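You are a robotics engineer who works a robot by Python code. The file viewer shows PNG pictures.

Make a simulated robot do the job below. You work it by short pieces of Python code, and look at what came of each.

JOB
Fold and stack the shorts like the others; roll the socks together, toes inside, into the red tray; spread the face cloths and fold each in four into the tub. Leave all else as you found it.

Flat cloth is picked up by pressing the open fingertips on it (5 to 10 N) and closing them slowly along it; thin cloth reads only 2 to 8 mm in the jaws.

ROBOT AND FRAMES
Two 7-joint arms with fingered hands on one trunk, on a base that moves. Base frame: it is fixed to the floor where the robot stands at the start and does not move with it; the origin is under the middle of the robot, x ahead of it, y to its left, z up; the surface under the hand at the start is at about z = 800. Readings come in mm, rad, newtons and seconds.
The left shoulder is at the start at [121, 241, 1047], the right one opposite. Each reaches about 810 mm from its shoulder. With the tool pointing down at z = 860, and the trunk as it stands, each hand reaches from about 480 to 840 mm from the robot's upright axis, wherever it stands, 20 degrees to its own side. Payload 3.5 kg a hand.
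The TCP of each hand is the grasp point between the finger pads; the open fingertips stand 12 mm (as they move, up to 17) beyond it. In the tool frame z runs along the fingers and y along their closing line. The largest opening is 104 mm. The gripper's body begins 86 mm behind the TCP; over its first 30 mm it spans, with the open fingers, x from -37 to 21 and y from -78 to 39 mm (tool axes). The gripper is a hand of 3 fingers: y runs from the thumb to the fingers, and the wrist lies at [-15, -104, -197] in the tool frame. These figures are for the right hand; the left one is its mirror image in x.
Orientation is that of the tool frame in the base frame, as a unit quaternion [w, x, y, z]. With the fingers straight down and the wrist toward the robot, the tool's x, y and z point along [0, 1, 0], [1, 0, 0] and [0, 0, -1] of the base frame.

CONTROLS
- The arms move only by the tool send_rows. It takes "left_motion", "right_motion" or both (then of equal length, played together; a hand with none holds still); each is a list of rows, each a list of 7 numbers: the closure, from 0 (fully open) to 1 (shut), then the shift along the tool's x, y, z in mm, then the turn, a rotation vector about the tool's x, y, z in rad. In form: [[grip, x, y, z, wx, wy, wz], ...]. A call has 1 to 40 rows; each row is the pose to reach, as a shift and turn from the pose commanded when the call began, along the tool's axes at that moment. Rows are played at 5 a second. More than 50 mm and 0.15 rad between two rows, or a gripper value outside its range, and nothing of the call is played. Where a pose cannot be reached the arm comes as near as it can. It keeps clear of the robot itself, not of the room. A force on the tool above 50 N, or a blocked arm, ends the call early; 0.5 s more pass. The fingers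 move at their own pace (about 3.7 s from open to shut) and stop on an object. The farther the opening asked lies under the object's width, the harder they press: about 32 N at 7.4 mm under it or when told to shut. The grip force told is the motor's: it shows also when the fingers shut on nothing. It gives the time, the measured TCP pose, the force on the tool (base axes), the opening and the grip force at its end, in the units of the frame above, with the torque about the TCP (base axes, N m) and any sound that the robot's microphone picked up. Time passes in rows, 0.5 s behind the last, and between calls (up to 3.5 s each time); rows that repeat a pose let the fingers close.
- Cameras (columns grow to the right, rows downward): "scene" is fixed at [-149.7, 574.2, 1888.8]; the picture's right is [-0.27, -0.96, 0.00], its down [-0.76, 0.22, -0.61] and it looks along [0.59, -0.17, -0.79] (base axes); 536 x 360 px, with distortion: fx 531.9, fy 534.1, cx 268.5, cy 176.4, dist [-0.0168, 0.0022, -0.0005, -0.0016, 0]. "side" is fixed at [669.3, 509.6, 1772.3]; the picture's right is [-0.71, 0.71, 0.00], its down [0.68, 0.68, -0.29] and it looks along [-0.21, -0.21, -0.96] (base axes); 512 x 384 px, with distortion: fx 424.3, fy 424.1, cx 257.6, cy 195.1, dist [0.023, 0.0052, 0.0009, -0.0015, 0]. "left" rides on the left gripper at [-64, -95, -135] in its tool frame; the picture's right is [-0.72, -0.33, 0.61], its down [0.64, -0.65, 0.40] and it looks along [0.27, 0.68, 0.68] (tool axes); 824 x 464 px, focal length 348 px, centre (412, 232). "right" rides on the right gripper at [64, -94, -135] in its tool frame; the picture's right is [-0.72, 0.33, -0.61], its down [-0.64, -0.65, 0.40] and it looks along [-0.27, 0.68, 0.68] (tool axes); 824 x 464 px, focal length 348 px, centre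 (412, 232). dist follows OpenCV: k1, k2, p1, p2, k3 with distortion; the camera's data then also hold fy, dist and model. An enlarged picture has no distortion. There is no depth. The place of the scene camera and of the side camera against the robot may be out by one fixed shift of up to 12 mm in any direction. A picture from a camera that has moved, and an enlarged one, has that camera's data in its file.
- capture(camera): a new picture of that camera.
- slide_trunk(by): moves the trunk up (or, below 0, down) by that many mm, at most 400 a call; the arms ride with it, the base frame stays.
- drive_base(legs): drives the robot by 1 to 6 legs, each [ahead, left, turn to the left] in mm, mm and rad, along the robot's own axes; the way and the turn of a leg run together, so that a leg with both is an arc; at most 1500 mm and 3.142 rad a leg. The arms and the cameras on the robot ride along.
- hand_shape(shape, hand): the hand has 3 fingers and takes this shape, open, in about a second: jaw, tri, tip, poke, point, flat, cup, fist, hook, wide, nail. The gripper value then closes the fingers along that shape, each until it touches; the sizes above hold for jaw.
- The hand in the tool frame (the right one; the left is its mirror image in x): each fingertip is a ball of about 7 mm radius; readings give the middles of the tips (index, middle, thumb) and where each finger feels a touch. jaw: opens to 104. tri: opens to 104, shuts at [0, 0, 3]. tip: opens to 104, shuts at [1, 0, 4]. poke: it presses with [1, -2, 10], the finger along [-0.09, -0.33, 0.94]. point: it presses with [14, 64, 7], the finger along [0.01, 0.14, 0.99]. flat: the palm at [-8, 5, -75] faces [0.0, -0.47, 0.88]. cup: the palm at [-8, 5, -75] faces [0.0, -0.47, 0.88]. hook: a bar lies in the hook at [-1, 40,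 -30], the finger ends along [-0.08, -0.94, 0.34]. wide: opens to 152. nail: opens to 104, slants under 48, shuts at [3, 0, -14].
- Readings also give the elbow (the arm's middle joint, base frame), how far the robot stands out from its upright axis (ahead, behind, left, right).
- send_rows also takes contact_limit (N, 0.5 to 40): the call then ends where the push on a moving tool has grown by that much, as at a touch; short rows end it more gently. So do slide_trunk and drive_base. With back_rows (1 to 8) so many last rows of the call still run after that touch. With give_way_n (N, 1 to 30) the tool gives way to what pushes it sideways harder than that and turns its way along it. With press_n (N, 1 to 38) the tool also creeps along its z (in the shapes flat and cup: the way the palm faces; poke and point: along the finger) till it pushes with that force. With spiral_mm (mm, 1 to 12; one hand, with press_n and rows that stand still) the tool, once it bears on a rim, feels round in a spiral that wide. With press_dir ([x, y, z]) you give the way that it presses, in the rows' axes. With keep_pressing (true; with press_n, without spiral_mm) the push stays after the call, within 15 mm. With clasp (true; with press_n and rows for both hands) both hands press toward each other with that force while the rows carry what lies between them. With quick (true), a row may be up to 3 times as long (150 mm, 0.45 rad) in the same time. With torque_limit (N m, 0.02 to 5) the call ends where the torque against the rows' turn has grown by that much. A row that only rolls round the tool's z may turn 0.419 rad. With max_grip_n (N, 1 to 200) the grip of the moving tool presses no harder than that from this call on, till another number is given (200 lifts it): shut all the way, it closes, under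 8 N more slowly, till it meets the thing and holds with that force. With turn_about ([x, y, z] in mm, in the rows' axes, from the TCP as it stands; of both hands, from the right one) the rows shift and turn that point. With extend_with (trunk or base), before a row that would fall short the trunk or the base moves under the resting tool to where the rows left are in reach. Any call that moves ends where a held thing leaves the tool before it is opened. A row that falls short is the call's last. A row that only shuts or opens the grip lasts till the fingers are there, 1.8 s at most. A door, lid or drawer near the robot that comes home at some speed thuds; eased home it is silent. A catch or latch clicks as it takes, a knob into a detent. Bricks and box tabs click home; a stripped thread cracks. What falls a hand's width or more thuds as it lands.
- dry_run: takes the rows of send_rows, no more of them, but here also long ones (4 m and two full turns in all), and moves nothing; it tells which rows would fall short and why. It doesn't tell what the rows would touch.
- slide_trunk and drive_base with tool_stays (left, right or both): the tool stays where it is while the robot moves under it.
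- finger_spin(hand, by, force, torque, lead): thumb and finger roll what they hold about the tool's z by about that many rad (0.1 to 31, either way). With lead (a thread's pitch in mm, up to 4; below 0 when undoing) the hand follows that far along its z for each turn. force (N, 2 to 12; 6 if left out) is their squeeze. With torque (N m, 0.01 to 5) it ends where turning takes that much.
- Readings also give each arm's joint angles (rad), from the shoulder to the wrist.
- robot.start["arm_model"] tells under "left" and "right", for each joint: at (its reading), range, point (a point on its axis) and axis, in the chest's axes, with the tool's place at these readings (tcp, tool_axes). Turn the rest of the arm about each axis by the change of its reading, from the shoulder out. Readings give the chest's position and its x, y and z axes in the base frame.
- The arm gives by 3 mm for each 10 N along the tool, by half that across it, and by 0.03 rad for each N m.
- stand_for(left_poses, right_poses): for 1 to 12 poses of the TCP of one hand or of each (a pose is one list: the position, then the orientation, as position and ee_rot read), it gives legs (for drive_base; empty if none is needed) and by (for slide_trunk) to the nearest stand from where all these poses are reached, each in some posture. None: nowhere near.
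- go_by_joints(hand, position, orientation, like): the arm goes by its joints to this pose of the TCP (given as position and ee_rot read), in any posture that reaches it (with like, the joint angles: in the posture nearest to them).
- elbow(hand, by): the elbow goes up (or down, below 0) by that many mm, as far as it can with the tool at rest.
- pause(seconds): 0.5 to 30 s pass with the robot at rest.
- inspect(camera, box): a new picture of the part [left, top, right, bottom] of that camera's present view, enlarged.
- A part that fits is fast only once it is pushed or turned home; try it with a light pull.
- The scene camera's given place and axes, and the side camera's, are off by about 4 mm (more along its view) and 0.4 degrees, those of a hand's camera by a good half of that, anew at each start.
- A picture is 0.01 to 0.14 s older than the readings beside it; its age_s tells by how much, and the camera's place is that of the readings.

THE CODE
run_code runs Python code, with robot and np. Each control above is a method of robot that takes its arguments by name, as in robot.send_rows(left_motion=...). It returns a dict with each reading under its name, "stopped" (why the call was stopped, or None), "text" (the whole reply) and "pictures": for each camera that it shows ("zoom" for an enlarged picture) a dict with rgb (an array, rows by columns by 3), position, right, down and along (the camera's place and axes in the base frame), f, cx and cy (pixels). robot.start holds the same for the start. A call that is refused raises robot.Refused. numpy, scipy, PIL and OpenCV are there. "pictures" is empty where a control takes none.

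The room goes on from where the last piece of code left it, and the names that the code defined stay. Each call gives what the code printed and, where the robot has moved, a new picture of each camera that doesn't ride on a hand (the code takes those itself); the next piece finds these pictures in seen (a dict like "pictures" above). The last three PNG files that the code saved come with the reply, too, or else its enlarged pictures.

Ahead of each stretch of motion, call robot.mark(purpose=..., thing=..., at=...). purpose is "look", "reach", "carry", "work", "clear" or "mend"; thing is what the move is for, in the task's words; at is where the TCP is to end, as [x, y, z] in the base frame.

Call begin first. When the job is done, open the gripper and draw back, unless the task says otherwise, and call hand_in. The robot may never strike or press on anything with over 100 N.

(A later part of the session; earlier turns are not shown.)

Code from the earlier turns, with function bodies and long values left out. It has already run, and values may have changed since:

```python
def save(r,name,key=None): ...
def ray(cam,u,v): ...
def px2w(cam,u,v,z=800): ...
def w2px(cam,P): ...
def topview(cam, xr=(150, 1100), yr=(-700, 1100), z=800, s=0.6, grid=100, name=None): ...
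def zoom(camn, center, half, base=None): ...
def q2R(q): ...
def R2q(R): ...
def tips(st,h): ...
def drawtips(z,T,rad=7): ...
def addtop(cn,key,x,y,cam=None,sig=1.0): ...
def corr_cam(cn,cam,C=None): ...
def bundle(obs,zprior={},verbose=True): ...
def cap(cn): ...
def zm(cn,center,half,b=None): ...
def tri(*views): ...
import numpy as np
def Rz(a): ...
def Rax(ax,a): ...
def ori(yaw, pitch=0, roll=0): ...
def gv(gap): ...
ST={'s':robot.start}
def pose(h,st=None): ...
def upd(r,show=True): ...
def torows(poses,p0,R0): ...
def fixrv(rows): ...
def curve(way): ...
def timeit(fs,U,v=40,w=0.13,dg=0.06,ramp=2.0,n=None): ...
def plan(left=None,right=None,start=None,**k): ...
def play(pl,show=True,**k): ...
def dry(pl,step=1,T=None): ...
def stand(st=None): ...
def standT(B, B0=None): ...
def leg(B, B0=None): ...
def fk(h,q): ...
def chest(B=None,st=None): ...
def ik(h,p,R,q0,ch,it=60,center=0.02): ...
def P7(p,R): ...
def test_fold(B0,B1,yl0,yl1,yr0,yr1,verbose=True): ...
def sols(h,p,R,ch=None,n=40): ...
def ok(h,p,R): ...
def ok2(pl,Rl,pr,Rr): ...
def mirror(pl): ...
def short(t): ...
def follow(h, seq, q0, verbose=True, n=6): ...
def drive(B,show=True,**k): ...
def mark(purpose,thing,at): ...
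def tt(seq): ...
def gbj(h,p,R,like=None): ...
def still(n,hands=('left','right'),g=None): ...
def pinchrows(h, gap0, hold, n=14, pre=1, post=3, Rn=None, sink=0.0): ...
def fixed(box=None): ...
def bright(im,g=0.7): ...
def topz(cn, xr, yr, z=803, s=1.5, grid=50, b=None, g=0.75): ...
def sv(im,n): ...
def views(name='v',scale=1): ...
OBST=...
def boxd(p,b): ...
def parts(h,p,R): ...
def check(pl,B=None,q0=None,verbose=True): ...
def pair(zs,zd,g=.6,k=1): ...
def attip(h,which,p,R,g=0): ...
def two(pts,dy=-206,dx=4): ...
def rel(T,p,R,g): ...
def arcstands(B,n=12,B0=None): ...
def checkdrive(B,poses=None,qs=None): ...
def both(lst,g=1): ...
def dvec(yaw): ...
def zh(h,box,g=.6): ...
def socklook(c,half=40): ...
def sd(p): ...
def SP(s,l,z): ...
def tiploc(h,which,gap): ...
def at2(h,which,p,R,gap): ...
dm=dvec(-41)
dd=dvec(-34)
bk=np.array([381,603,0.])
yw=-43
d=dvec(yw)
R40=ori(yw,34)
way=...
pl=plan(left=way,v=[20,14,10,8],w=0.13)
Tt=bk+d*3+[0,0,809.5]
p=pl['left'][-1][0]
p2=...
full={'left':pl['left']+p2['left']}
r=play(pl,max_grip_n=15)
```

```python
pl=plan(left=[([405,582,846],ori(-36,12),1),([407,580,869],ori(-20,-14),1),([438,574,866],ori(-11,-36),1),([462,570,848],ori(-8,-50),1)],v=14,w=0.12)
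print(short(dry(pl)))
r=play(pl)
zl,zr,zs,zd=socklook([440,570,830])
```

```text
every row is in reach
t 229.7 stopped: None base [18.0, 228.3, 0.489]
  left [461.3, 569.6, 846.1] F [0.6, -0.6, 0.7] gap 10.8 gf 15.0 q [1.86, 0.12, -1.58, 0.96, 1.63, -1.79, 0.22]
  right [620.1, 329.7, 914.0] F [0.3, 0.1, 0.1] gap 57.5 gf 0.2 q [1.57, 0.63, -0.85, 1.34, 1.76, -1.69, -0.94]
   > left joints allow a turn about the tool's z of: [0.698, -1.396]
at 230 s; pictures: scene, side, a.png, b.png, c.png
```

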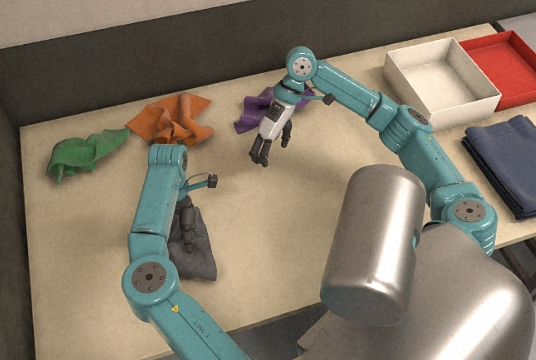

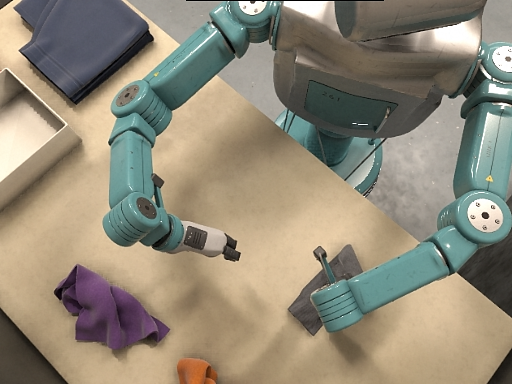

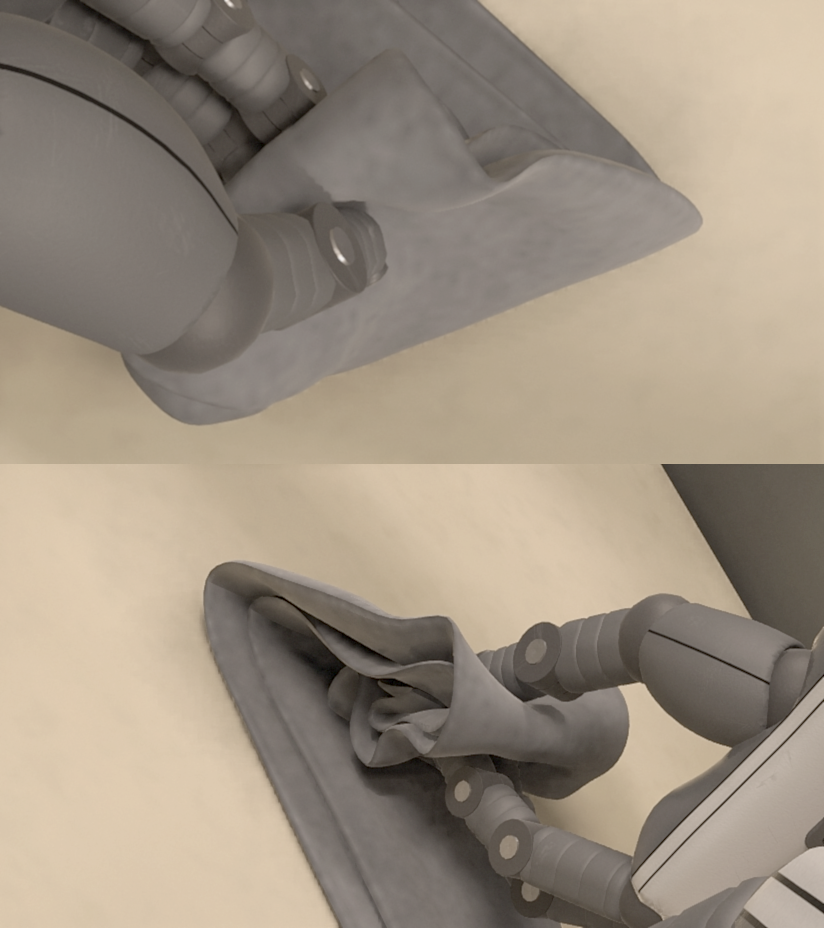

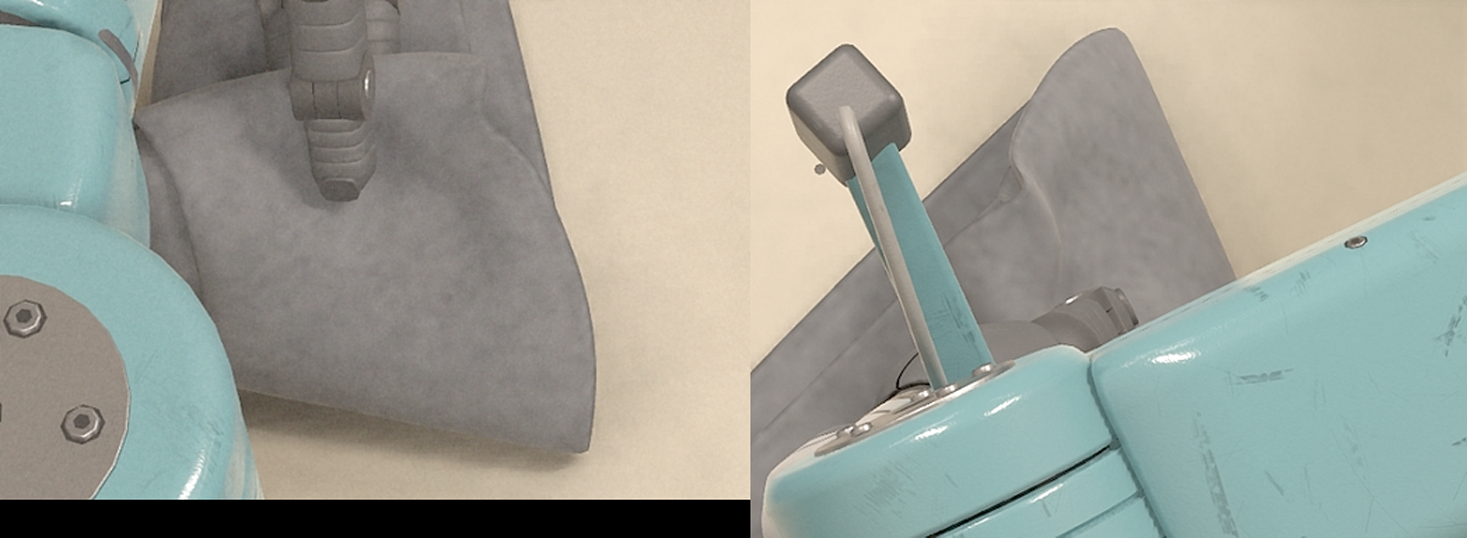

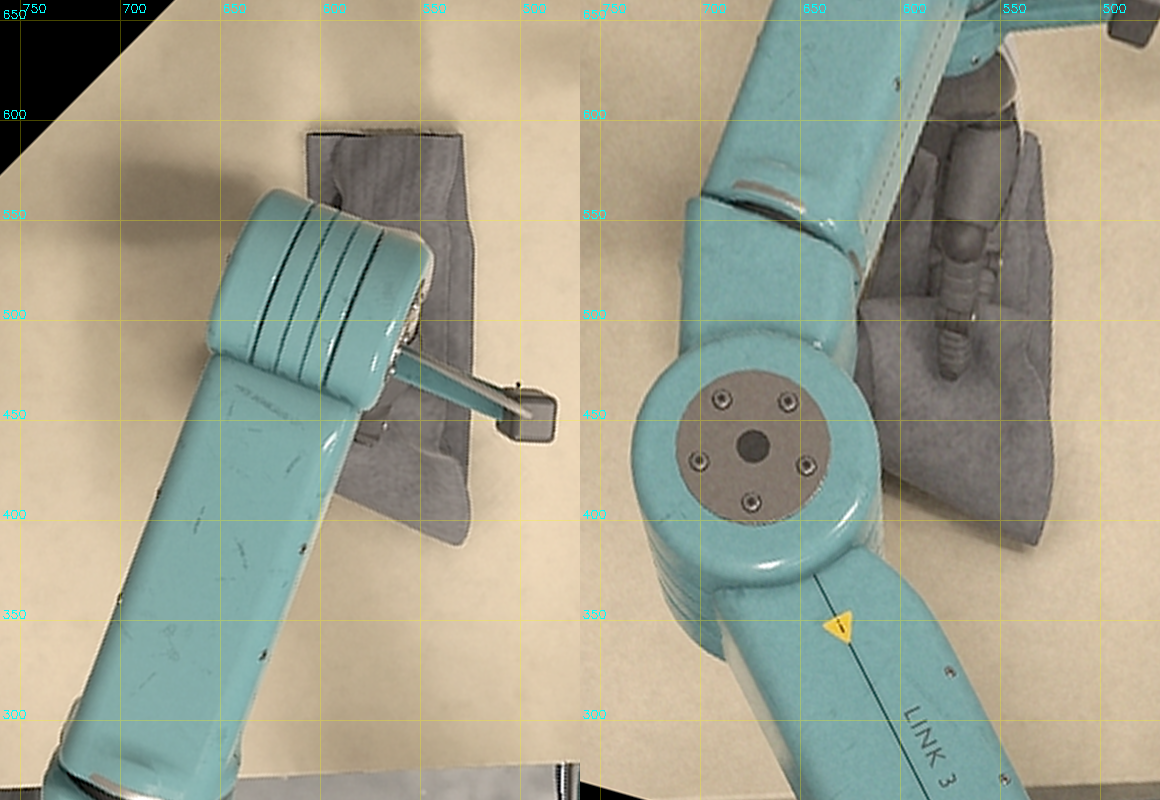

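```python
p,R=pose('left'); Tt=tips(ST['s'],'left')[2]; dd=dvec(-8)
way=[at2('left','t',Tt+dd*5+[0,0,3],ori(-8,-38),28),at2('left','t',Tt+dd*3+[0,0,10],ori(-10,-12),52),at2('left','t',[410,578,872],ori(-15,18),56)]
pl=plan(left=way,v=16,w=0.13,dg=0.05); check(pl); print(len(pl['left']),short(dry(pl)))
r=play(pl); print(tips(r,'left').round())
zl,zr,zs,zd=socklook([445,570,825])
```

```text
left clearance (73, 'elbow', 'leftwall', 16) joint margin (np.float64(0.22), 6, 0) ikerr 0 q_end [ 1.65  0.99 -1.38  2.23  0.97 -0.83  0.67]
17 every row is in reach
t 233.6 stopped: None base [18.0, 228.3, 0.489]
  left [441.7, 569.8, 885.4] F [0.2, 0.8, -1.5] gap 54.3 gf 0.0 q [1.67, 0.99, -1.4, 2.23, 0.96, -0.82, 0.67]
  right [620.1, 329.5, 913.7] F [0.2, -0.1, -0.2] gap 57.5 gf 0.0 q [1.57, 0.63, -0.85, 1.34, 1.76, -1.69, -0.94]
   > left joints allow a turn about the tool's z of: [3.491, -2.269]
[[473. 555. 892.]
 [477. 571. 892.]
 [410. 579. 871.]]
at 234 s; pictures: scene, side, a.png, b.png, c.png
```

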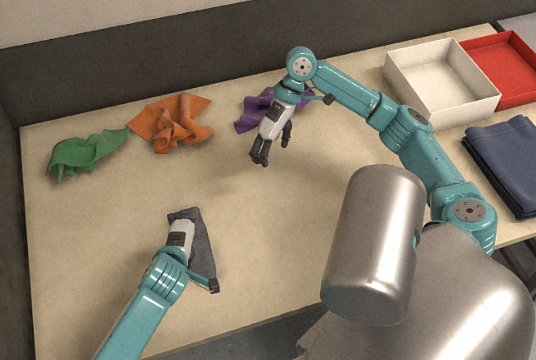

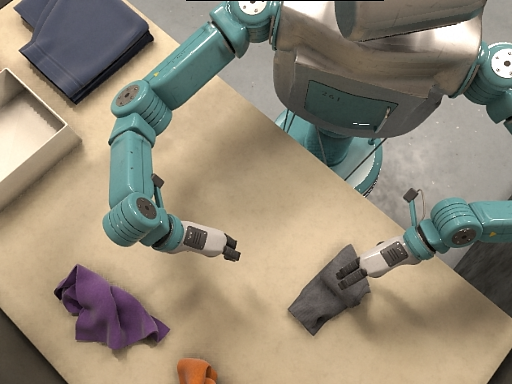

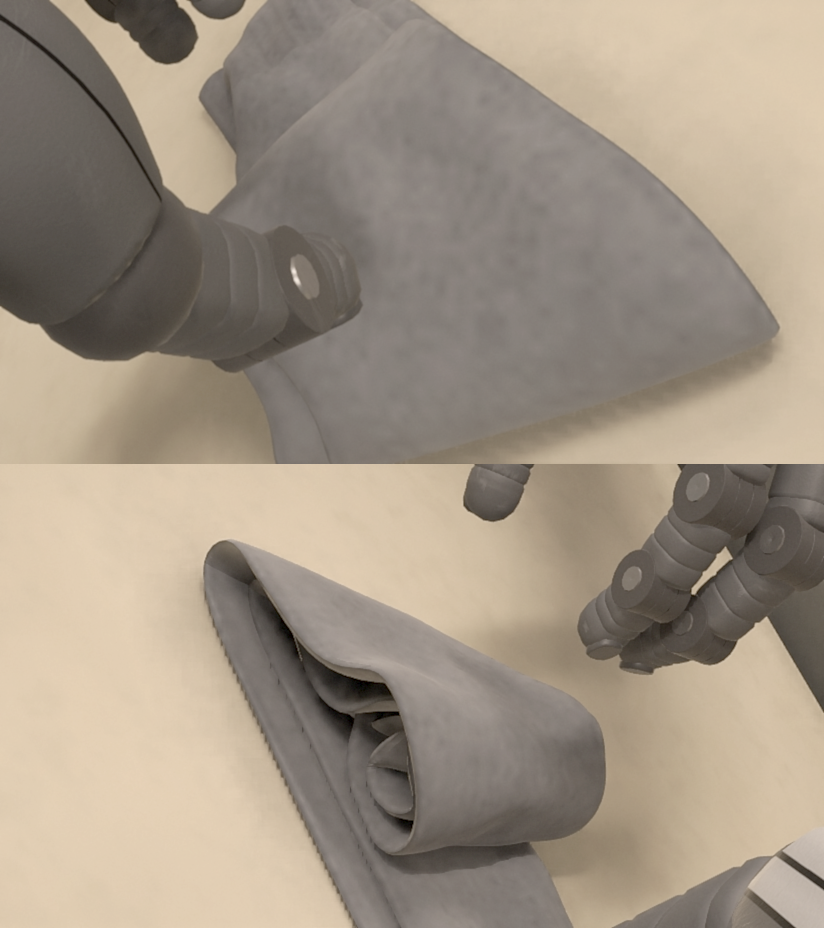

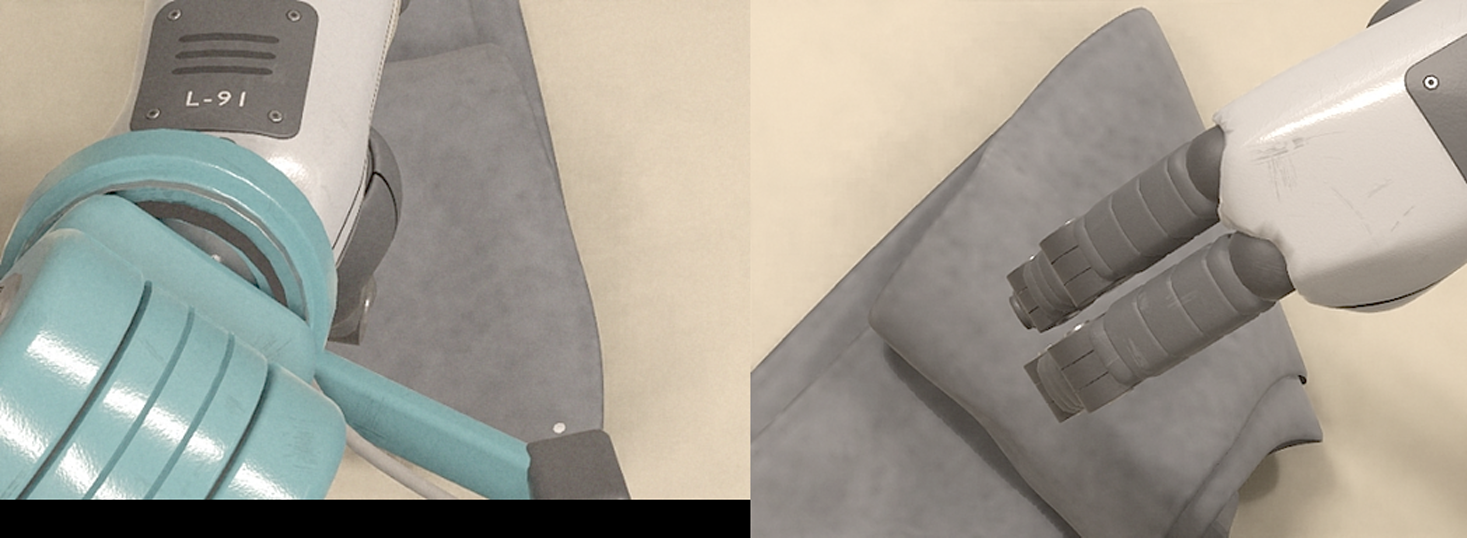

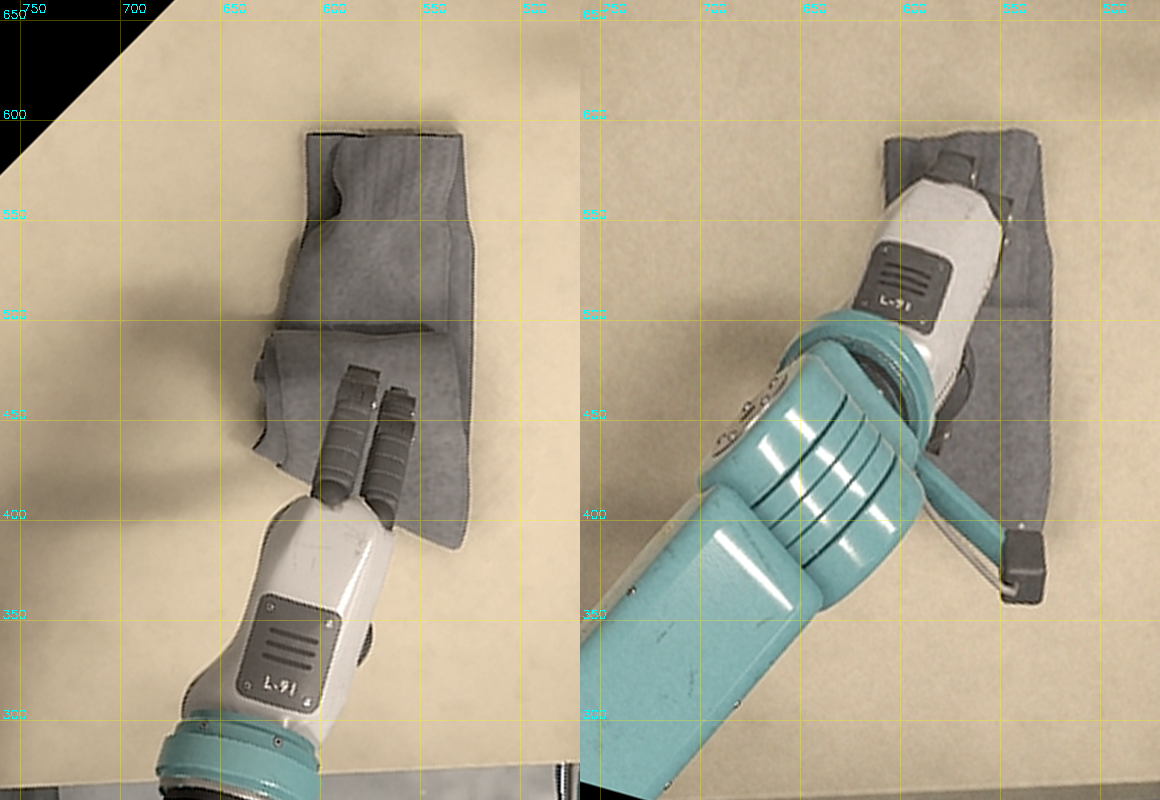

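```python
bk=np.array([409,579,0.]); yw=-14; d=dvec(yw); R40=ori(yw,32)
way=[at2('left','t',bk-d*17+[0,0,842],ori(yw,28),62),at2('left','t',bk-d*14+[0,0,810],R40,62),at2('left','t',bk+d*2+[0,0,809.5],R40,60)]
pl=plan(left=way,v=[20,14,10,8],w=0.13)
Tt=bk+d*2+[0,0,809.5]
pl['left']+=[at2('left','t',Tt+d*28*f,R40,60*(1-f)) for f in np.linspace(0,1,13)[1:]]; pl['left']+=[pl['left'][-1]]*2
p=pl['left'][-1][0]; print(p)
w2=[([441,572,846],ori(-10,10),1),([440,572,870],ori(-4,-14),1),([470,571,868],ori(-2,-34),1),([496,571,850],ori(-2,-46),1)]
p2=plan(start={'left':pl['left'][-1]},left=w2,v=14,w=0.12)
full={'left':pl['left']+p2['left']}; check(full); t=short(dry(full,step=2)); print(len(full['left']),t)
if 'every row' in t:
    r=play(pl,max_grip_n=15); print(tips(r,'left').round())
    im0=bright(zh('left',[300,200,640,392])['rgb'],.6)
    if r['left_finger_gap']>6: r=play(plan(left=w2,v=14,w=0.12))
zl,zr,zs,zd=socklook([480,570,830])
```

```text
[442.5834279  570.62671099 815.32955509]
left clearance (50, 'palm', 'table', 20) joint margin (np.float64(0.18), 4, 2) ikerr 0 q_end [ 1.88  0.03 -1.59  0.74  1.63 -1.73  0.19]
38 every row is in reach
t 238.2 stopped: None base [18.0, 228.3, 0.489]
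  left [443.1, 570.3, 817.4] F [-0.9, 0.3, 3.3] gap 16.8 gf 15.1 q [1.2, 1.05, -1.29, 2.22, 0.28, -0.51, 0.96]
  right [620.0, 329.4, 914.0] F [0.1, 0.0, -0.5] gap 57.5 gf 0.1 q [1.57, 0.63, -0.85, 1.34, 1.76, -1.69, -0.94]
   > left joints allow a turn about the tool's z of: [5.236, -1.571]
[[455. 562. 822.]
 [459. 578. 823.]
 [438. 570. 812.]]
t 241.5 stopped: None base [18.0, 228.3, 0.489]
  left [495.8, 570.5, 847.4] F [0.5, -0.5, 1.2] gap 11.5 gf 15.2 q [1.87, 0.03, -1.56, 0.75, 1.6, -1.74, 0.2]
  right [620.2, 329.6, 914.0] F [0.9, 0.0, -0.2] gap 57.5 gf 0.2 q [1.57, 0.63, -0.85, 1.34, 1.76, -1.69, -0.93]
   > left joints allow a turn about the tool's z of: [0.349, -1.047]
at 242 s; pictures: scene, side, a.png, b.png, c.png
```

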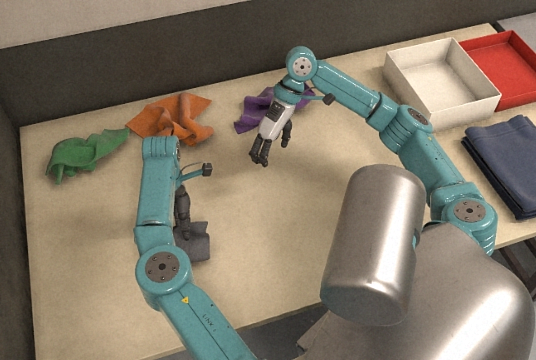

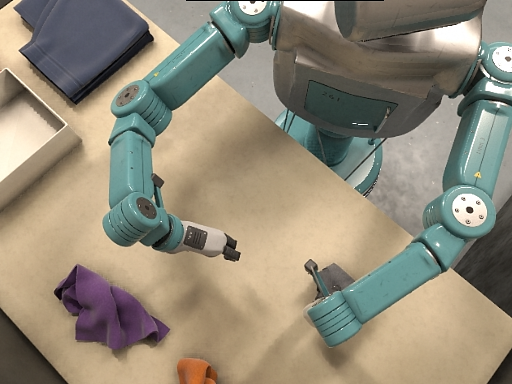

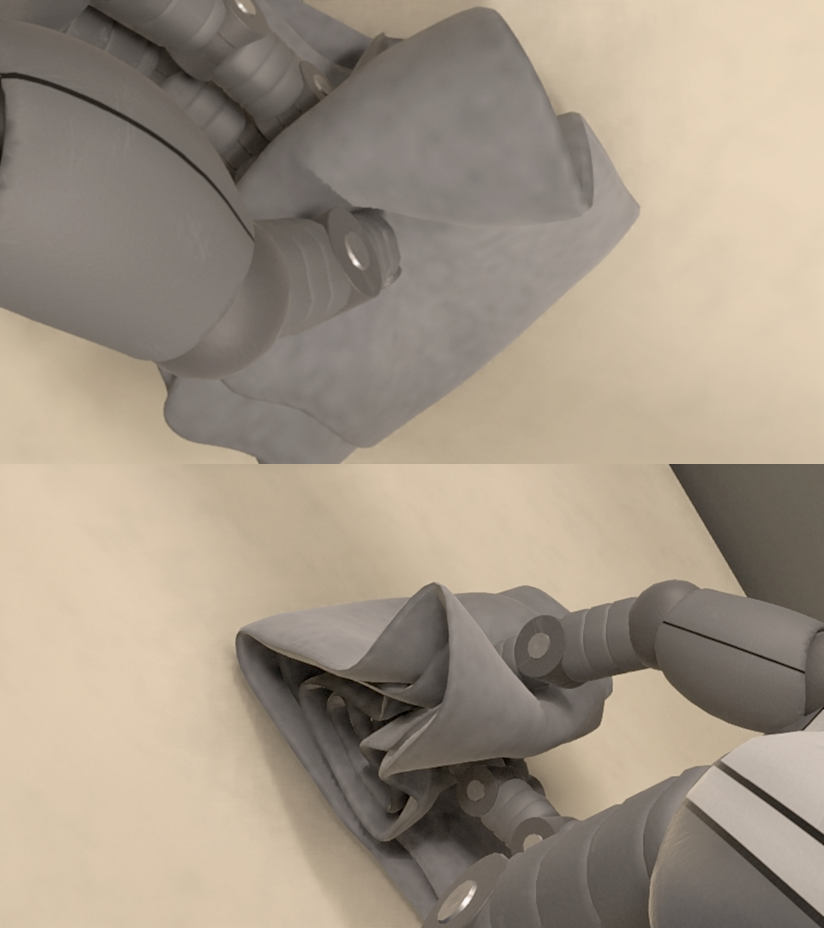

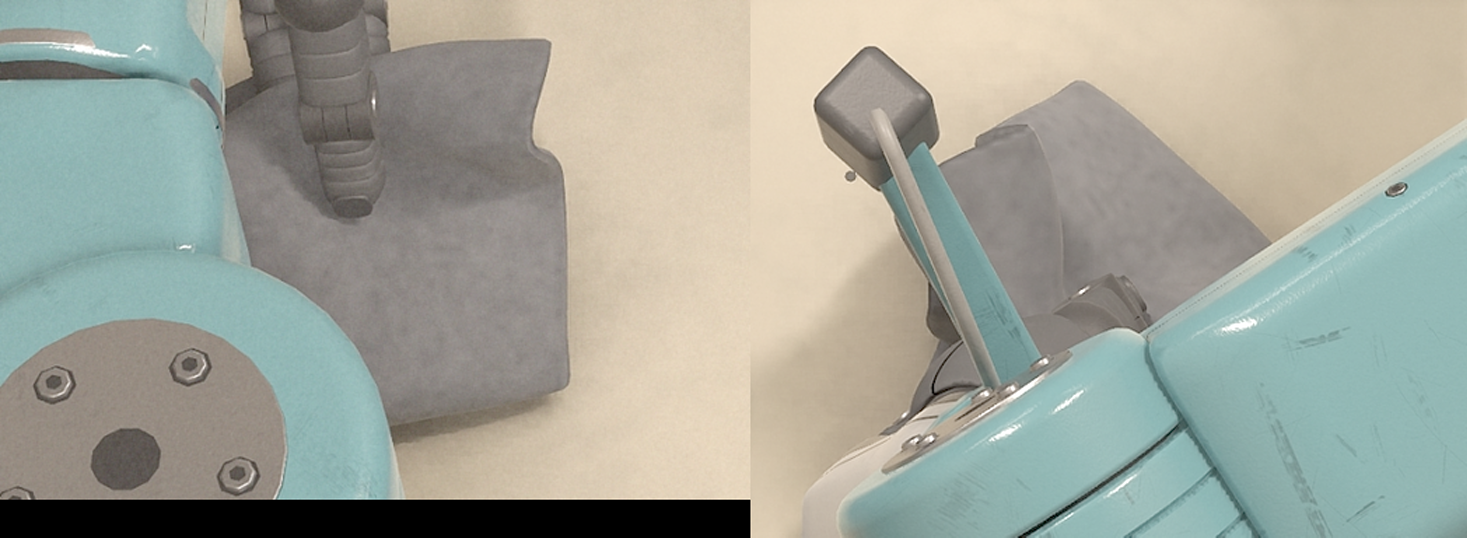

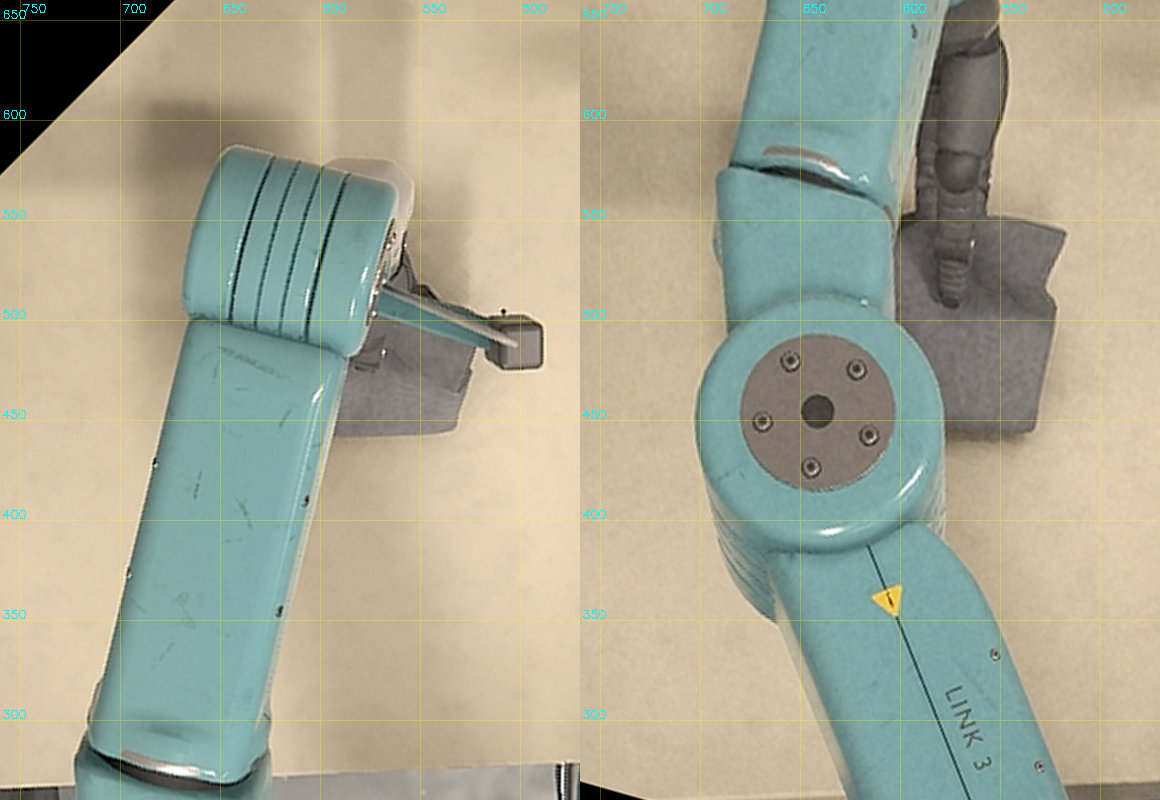

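```python
p,R=pose('left'); Tt=tips(ST['s'],'left')[2]; dd=dvec(-2)
way=[at2('left','t',Tt+dd*5+[0,0,4],ori(-2,-35),30),at2('left','t',Tt+dd*0+[0,0,12],ori(-2,-12),60),([480,572,885],ori(-2,8),gv(90))]
pl=plan(left=way,v=16,w=0.13,dg=0.055); check(pl); print(len(pl['left']),short(dry(pl)))
r=play(pl); print(tips(r,'left').round())
zl,zr,zs,zd=socklook([490,570,825])
```

```text
left clearance (86, 'palm', 'table', 0) joint margin (np.float64(0.27), 6, 0) ikerr 0 q_end [ 1.82  0.76 -1.47  2.05  1.   -1.1   0.89]
18 every row is in reach
t 245.8 stopped: None base [18.0, 228.3, 0.489]
  left [480.7, 572.3, 885.1] F [0.5, 0.1, -0.6] gap 91.3 gf 0.1 q [1.83, 0.76, -1.49, 2.04, 1.0, -1.09, 0.9]
  right [620.2, 329.6, 913.8] F [1.1, 0.1, -0.1] gap 57.5 gf 0.0 q [1.57, 0.63, -0.85, 1.34, 1.76, -1.69, -0.93]
   > left joints allow a turn about the tool's z of: [3.316, -2.443]
[[533. 565. 888.]
 [533. 583. 888.]
 [429. 574. 874.]]
at 246 s; pictures: scene, side, a.png, b.png, c.png
```

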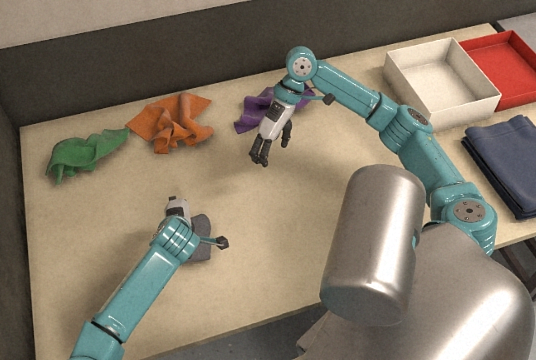

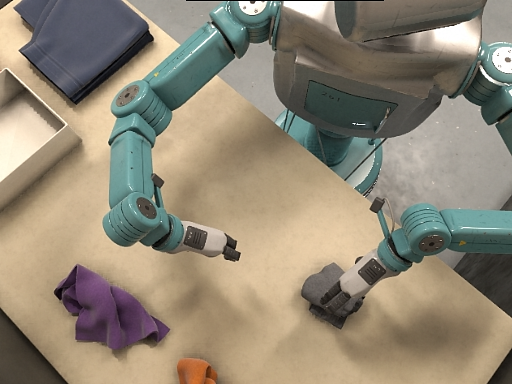

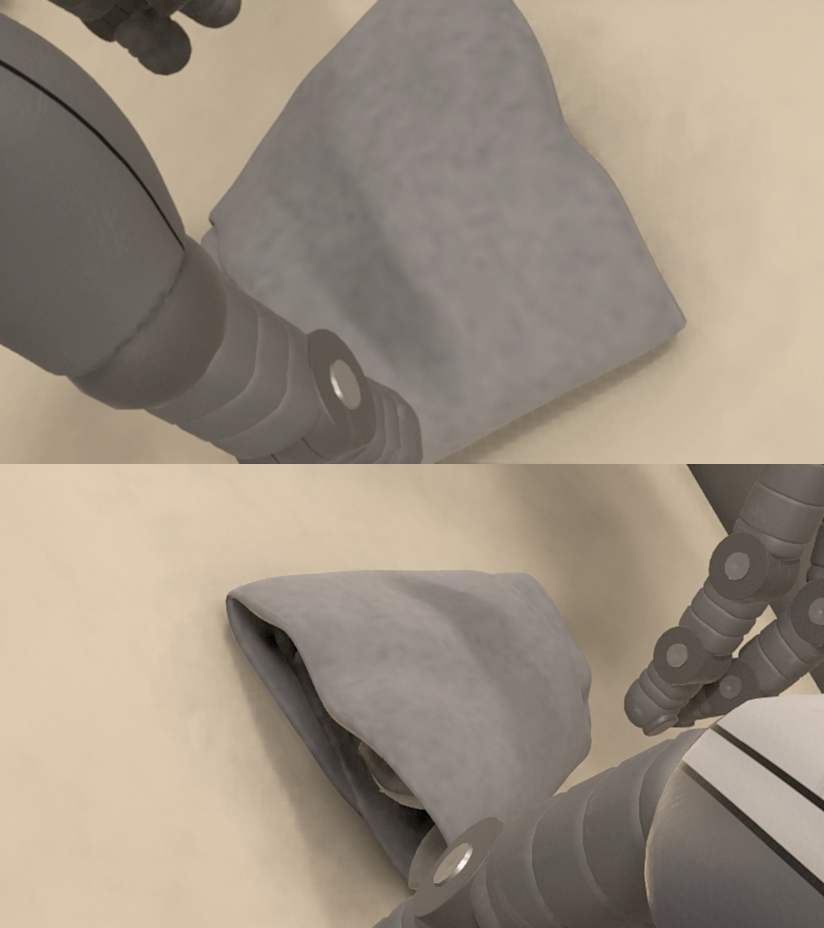

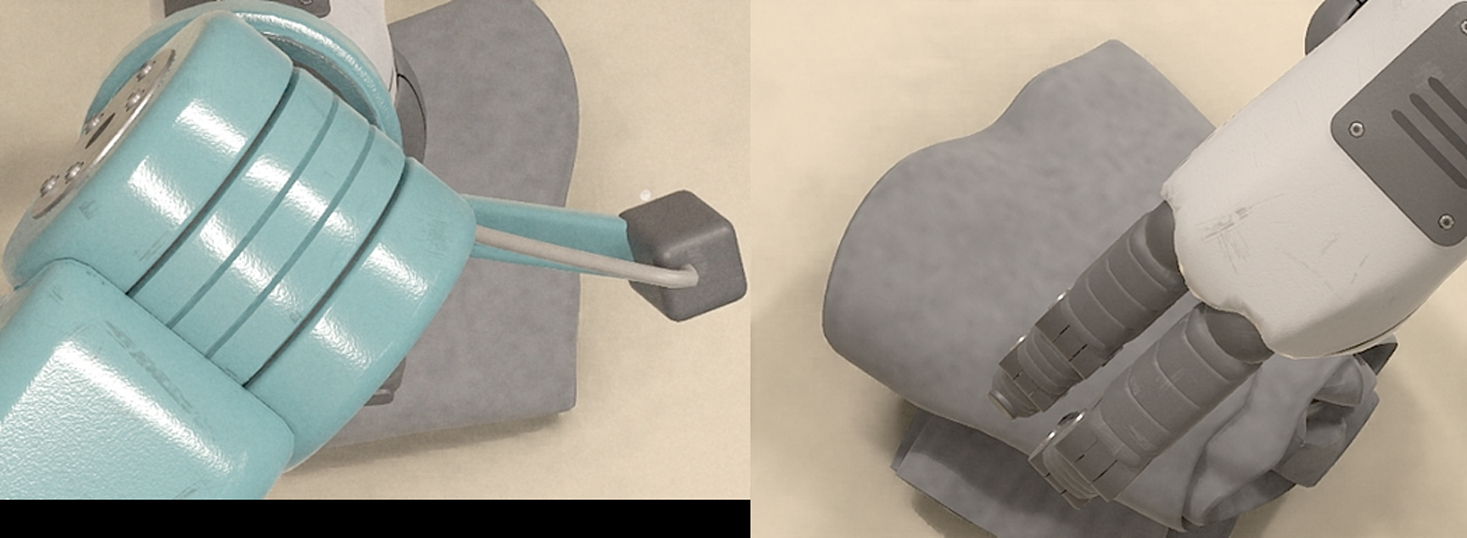

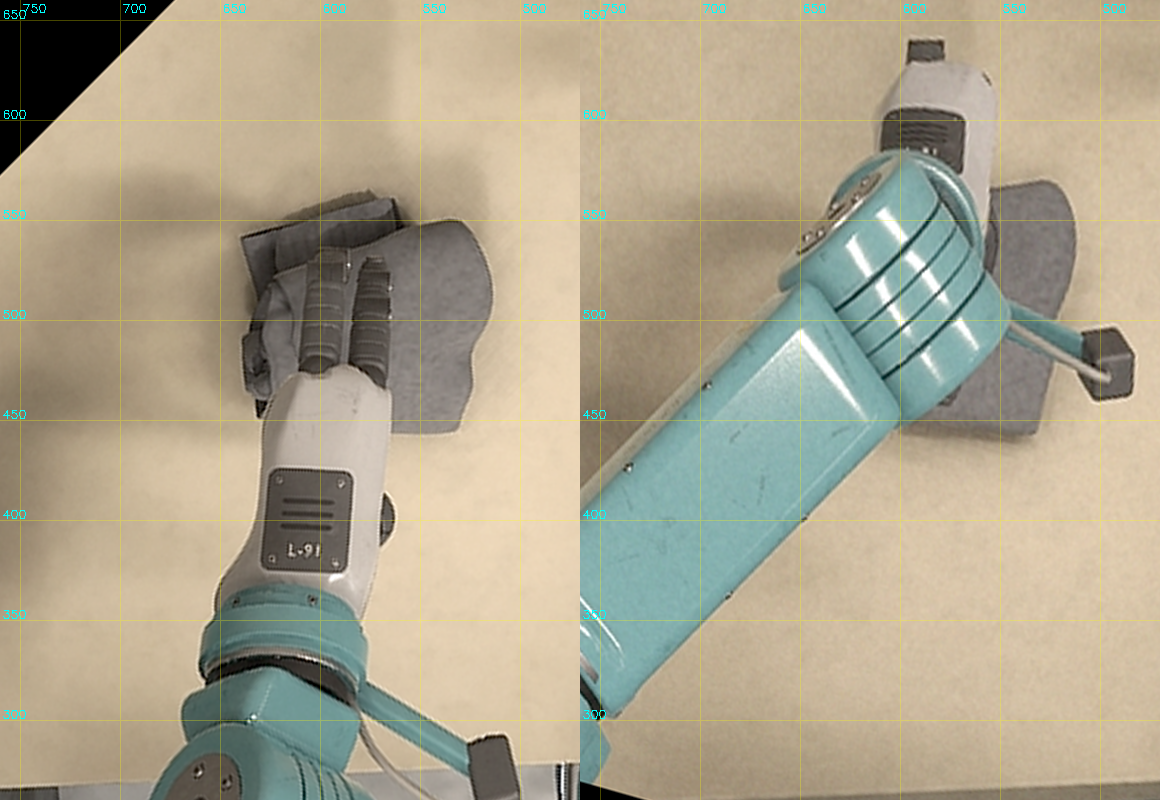

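```python
S={'scene':robot.capture(camera='scene')['pictures']['scene'],'side':robot.capture(camera='side')['pictures']['side']}
sc=corr_cam('scene',S['scene']); sd=corr_cam('side',S['side'])
sv(pair(sc,sd,g=.8,k=1.6),'a.png')
L,R=cap('left'),cap('right')
sv(np.vstack([bright(L['rgb']),bright(R['rgb'])]),'b.png')
zs=zm('scene',[490,580,820],40); zd=zm('side',[490,580,820],40); sv(pair(zs,zd,k=1.4),'c.png')
print(OBST)
print({k:v for k,v in ST['s'].items() if k not in('text','pictures')})
```

```text
{'table': ([285, -570, 700], [1050, 950, 800]), 'tub': ([655, -326, 800], [925, -96, 892]), 'tray': ([680, -560, 800], [955, -335, 850]), 'stack': ([338, -520, 800], [622, -195, 865]), 'backwall': ([1040, -2000, 0], [1200, 2000, 2500]), 'leftwall': ([-2000, 926, 0], [2000, 1200, 2500])}
{'stopped': None, 'time': 245.8, 'left_position': [480.7, 572.3, 885.1], 'left_ee_rot': [0.05, 0.716, 0.695, 0.047], 'left_ft_force': [0.5, 0.1, -0.6], 'left_moment': [-0.04, 0.0, 0.01], 'left_finger_gap': 91.3, 'left_grip_force': 0.1, 'left_shape': 'jaw', 'left_fingertips': [[-6.2, 52.4, 4.4], [12.0, 51.6, 4.2], [0.5, -52.3, 3.5]], 'left_joint angles': [1.833, 0.757, -1.494, 2.044, 1.0, -1.091, 0.901], 'left_elbow': [136.0, 771.0, 1048.0], 'right_position': [620.2, 329.6, 913.8], 'right_ee_rot': [-0.001, -0.277, 0.961, -0.001], 'right_ft_force': [1.1, 0.1, -0.1], 'right_moment': [0.0, 0.15, 0.1], 'right_finger_gap': 57.5, 'right_grip_force': 0.0, 'right_shape': 'jaw', 'right_fingertips': [[5.7, 37.0, 4.5], [-10.9, 37.1, 3.4], [-0.2, -36.9, 3.2]], 'right_joint angles': [1.571, 0.628, -0.852, 1.344, 1.759, -1.686, -0.934], 'right_elbow': [535.0, 46.0, 997.0], "left joints allow a turn about the tool's z of": [3.316, -2.443], 'trunk travel left (down, up)': [-150.0, 604.0], 'robot x, y, heading':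 [18.0, 228.3, 0.489], 'stands out': [650.0, 240.0, 490.0, 480.0], 'chest position': [107.9, 272.8, 1055.9], 'chest axes': [[0.8489, 0.4496, -0.278], [-0.4681, 0.8837, 0.0], [0.2457, 0.1301, 0.9606]]}
at 246 s; pictures: a.png, b.png, c.png
```

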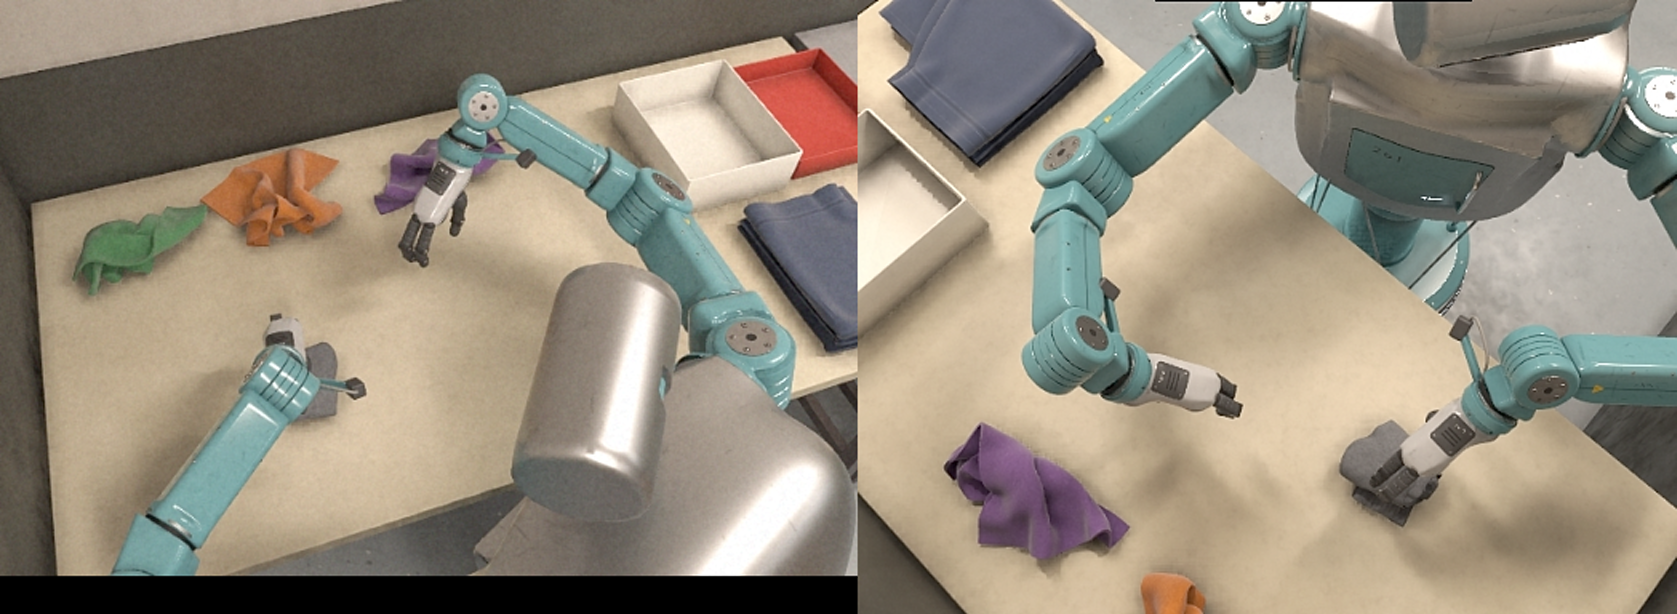

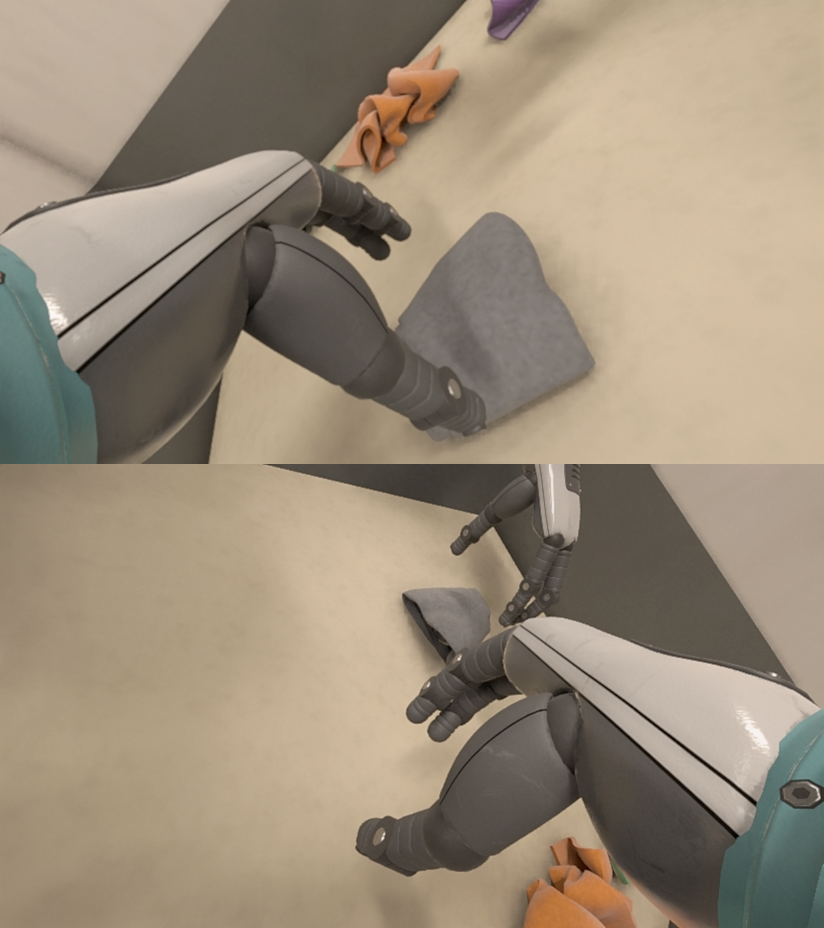

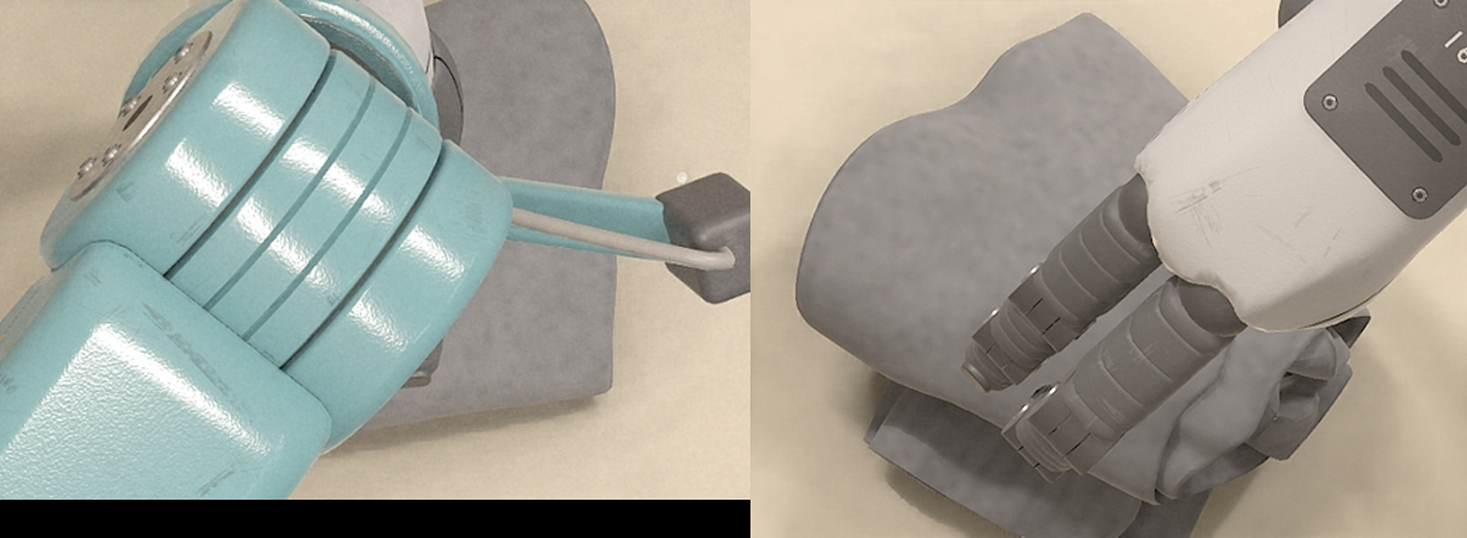

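```python
R=cap('right'); uv=w2px(R,[495,560,820])[0]; print(uv)
zr=zh('right',[int(uv[0]-70),int(uv[1]-45),int(uv[0]+70),int(uv[1]+45)])
zd=zm('side',[500,600,820],32)
sv(pair(zr,zd,g=.5,k=1.3),'a.png')
sv(np.hstack([topz('side',(400,620),(480,700),z=806,s=3.5,grid=20,g=.55),topz('side',(400,620),(480,700),z=835,s=3.5,grid=20,g=.55)]),'b.png')
sv(topz('scene',(560,1060),(-620,-50),z=847,s=1.8,grid=50),'c.png')
```

```text
[442.07715894 161.03736974]
at 246 s; pictures: a.png, b.png, c.png
```

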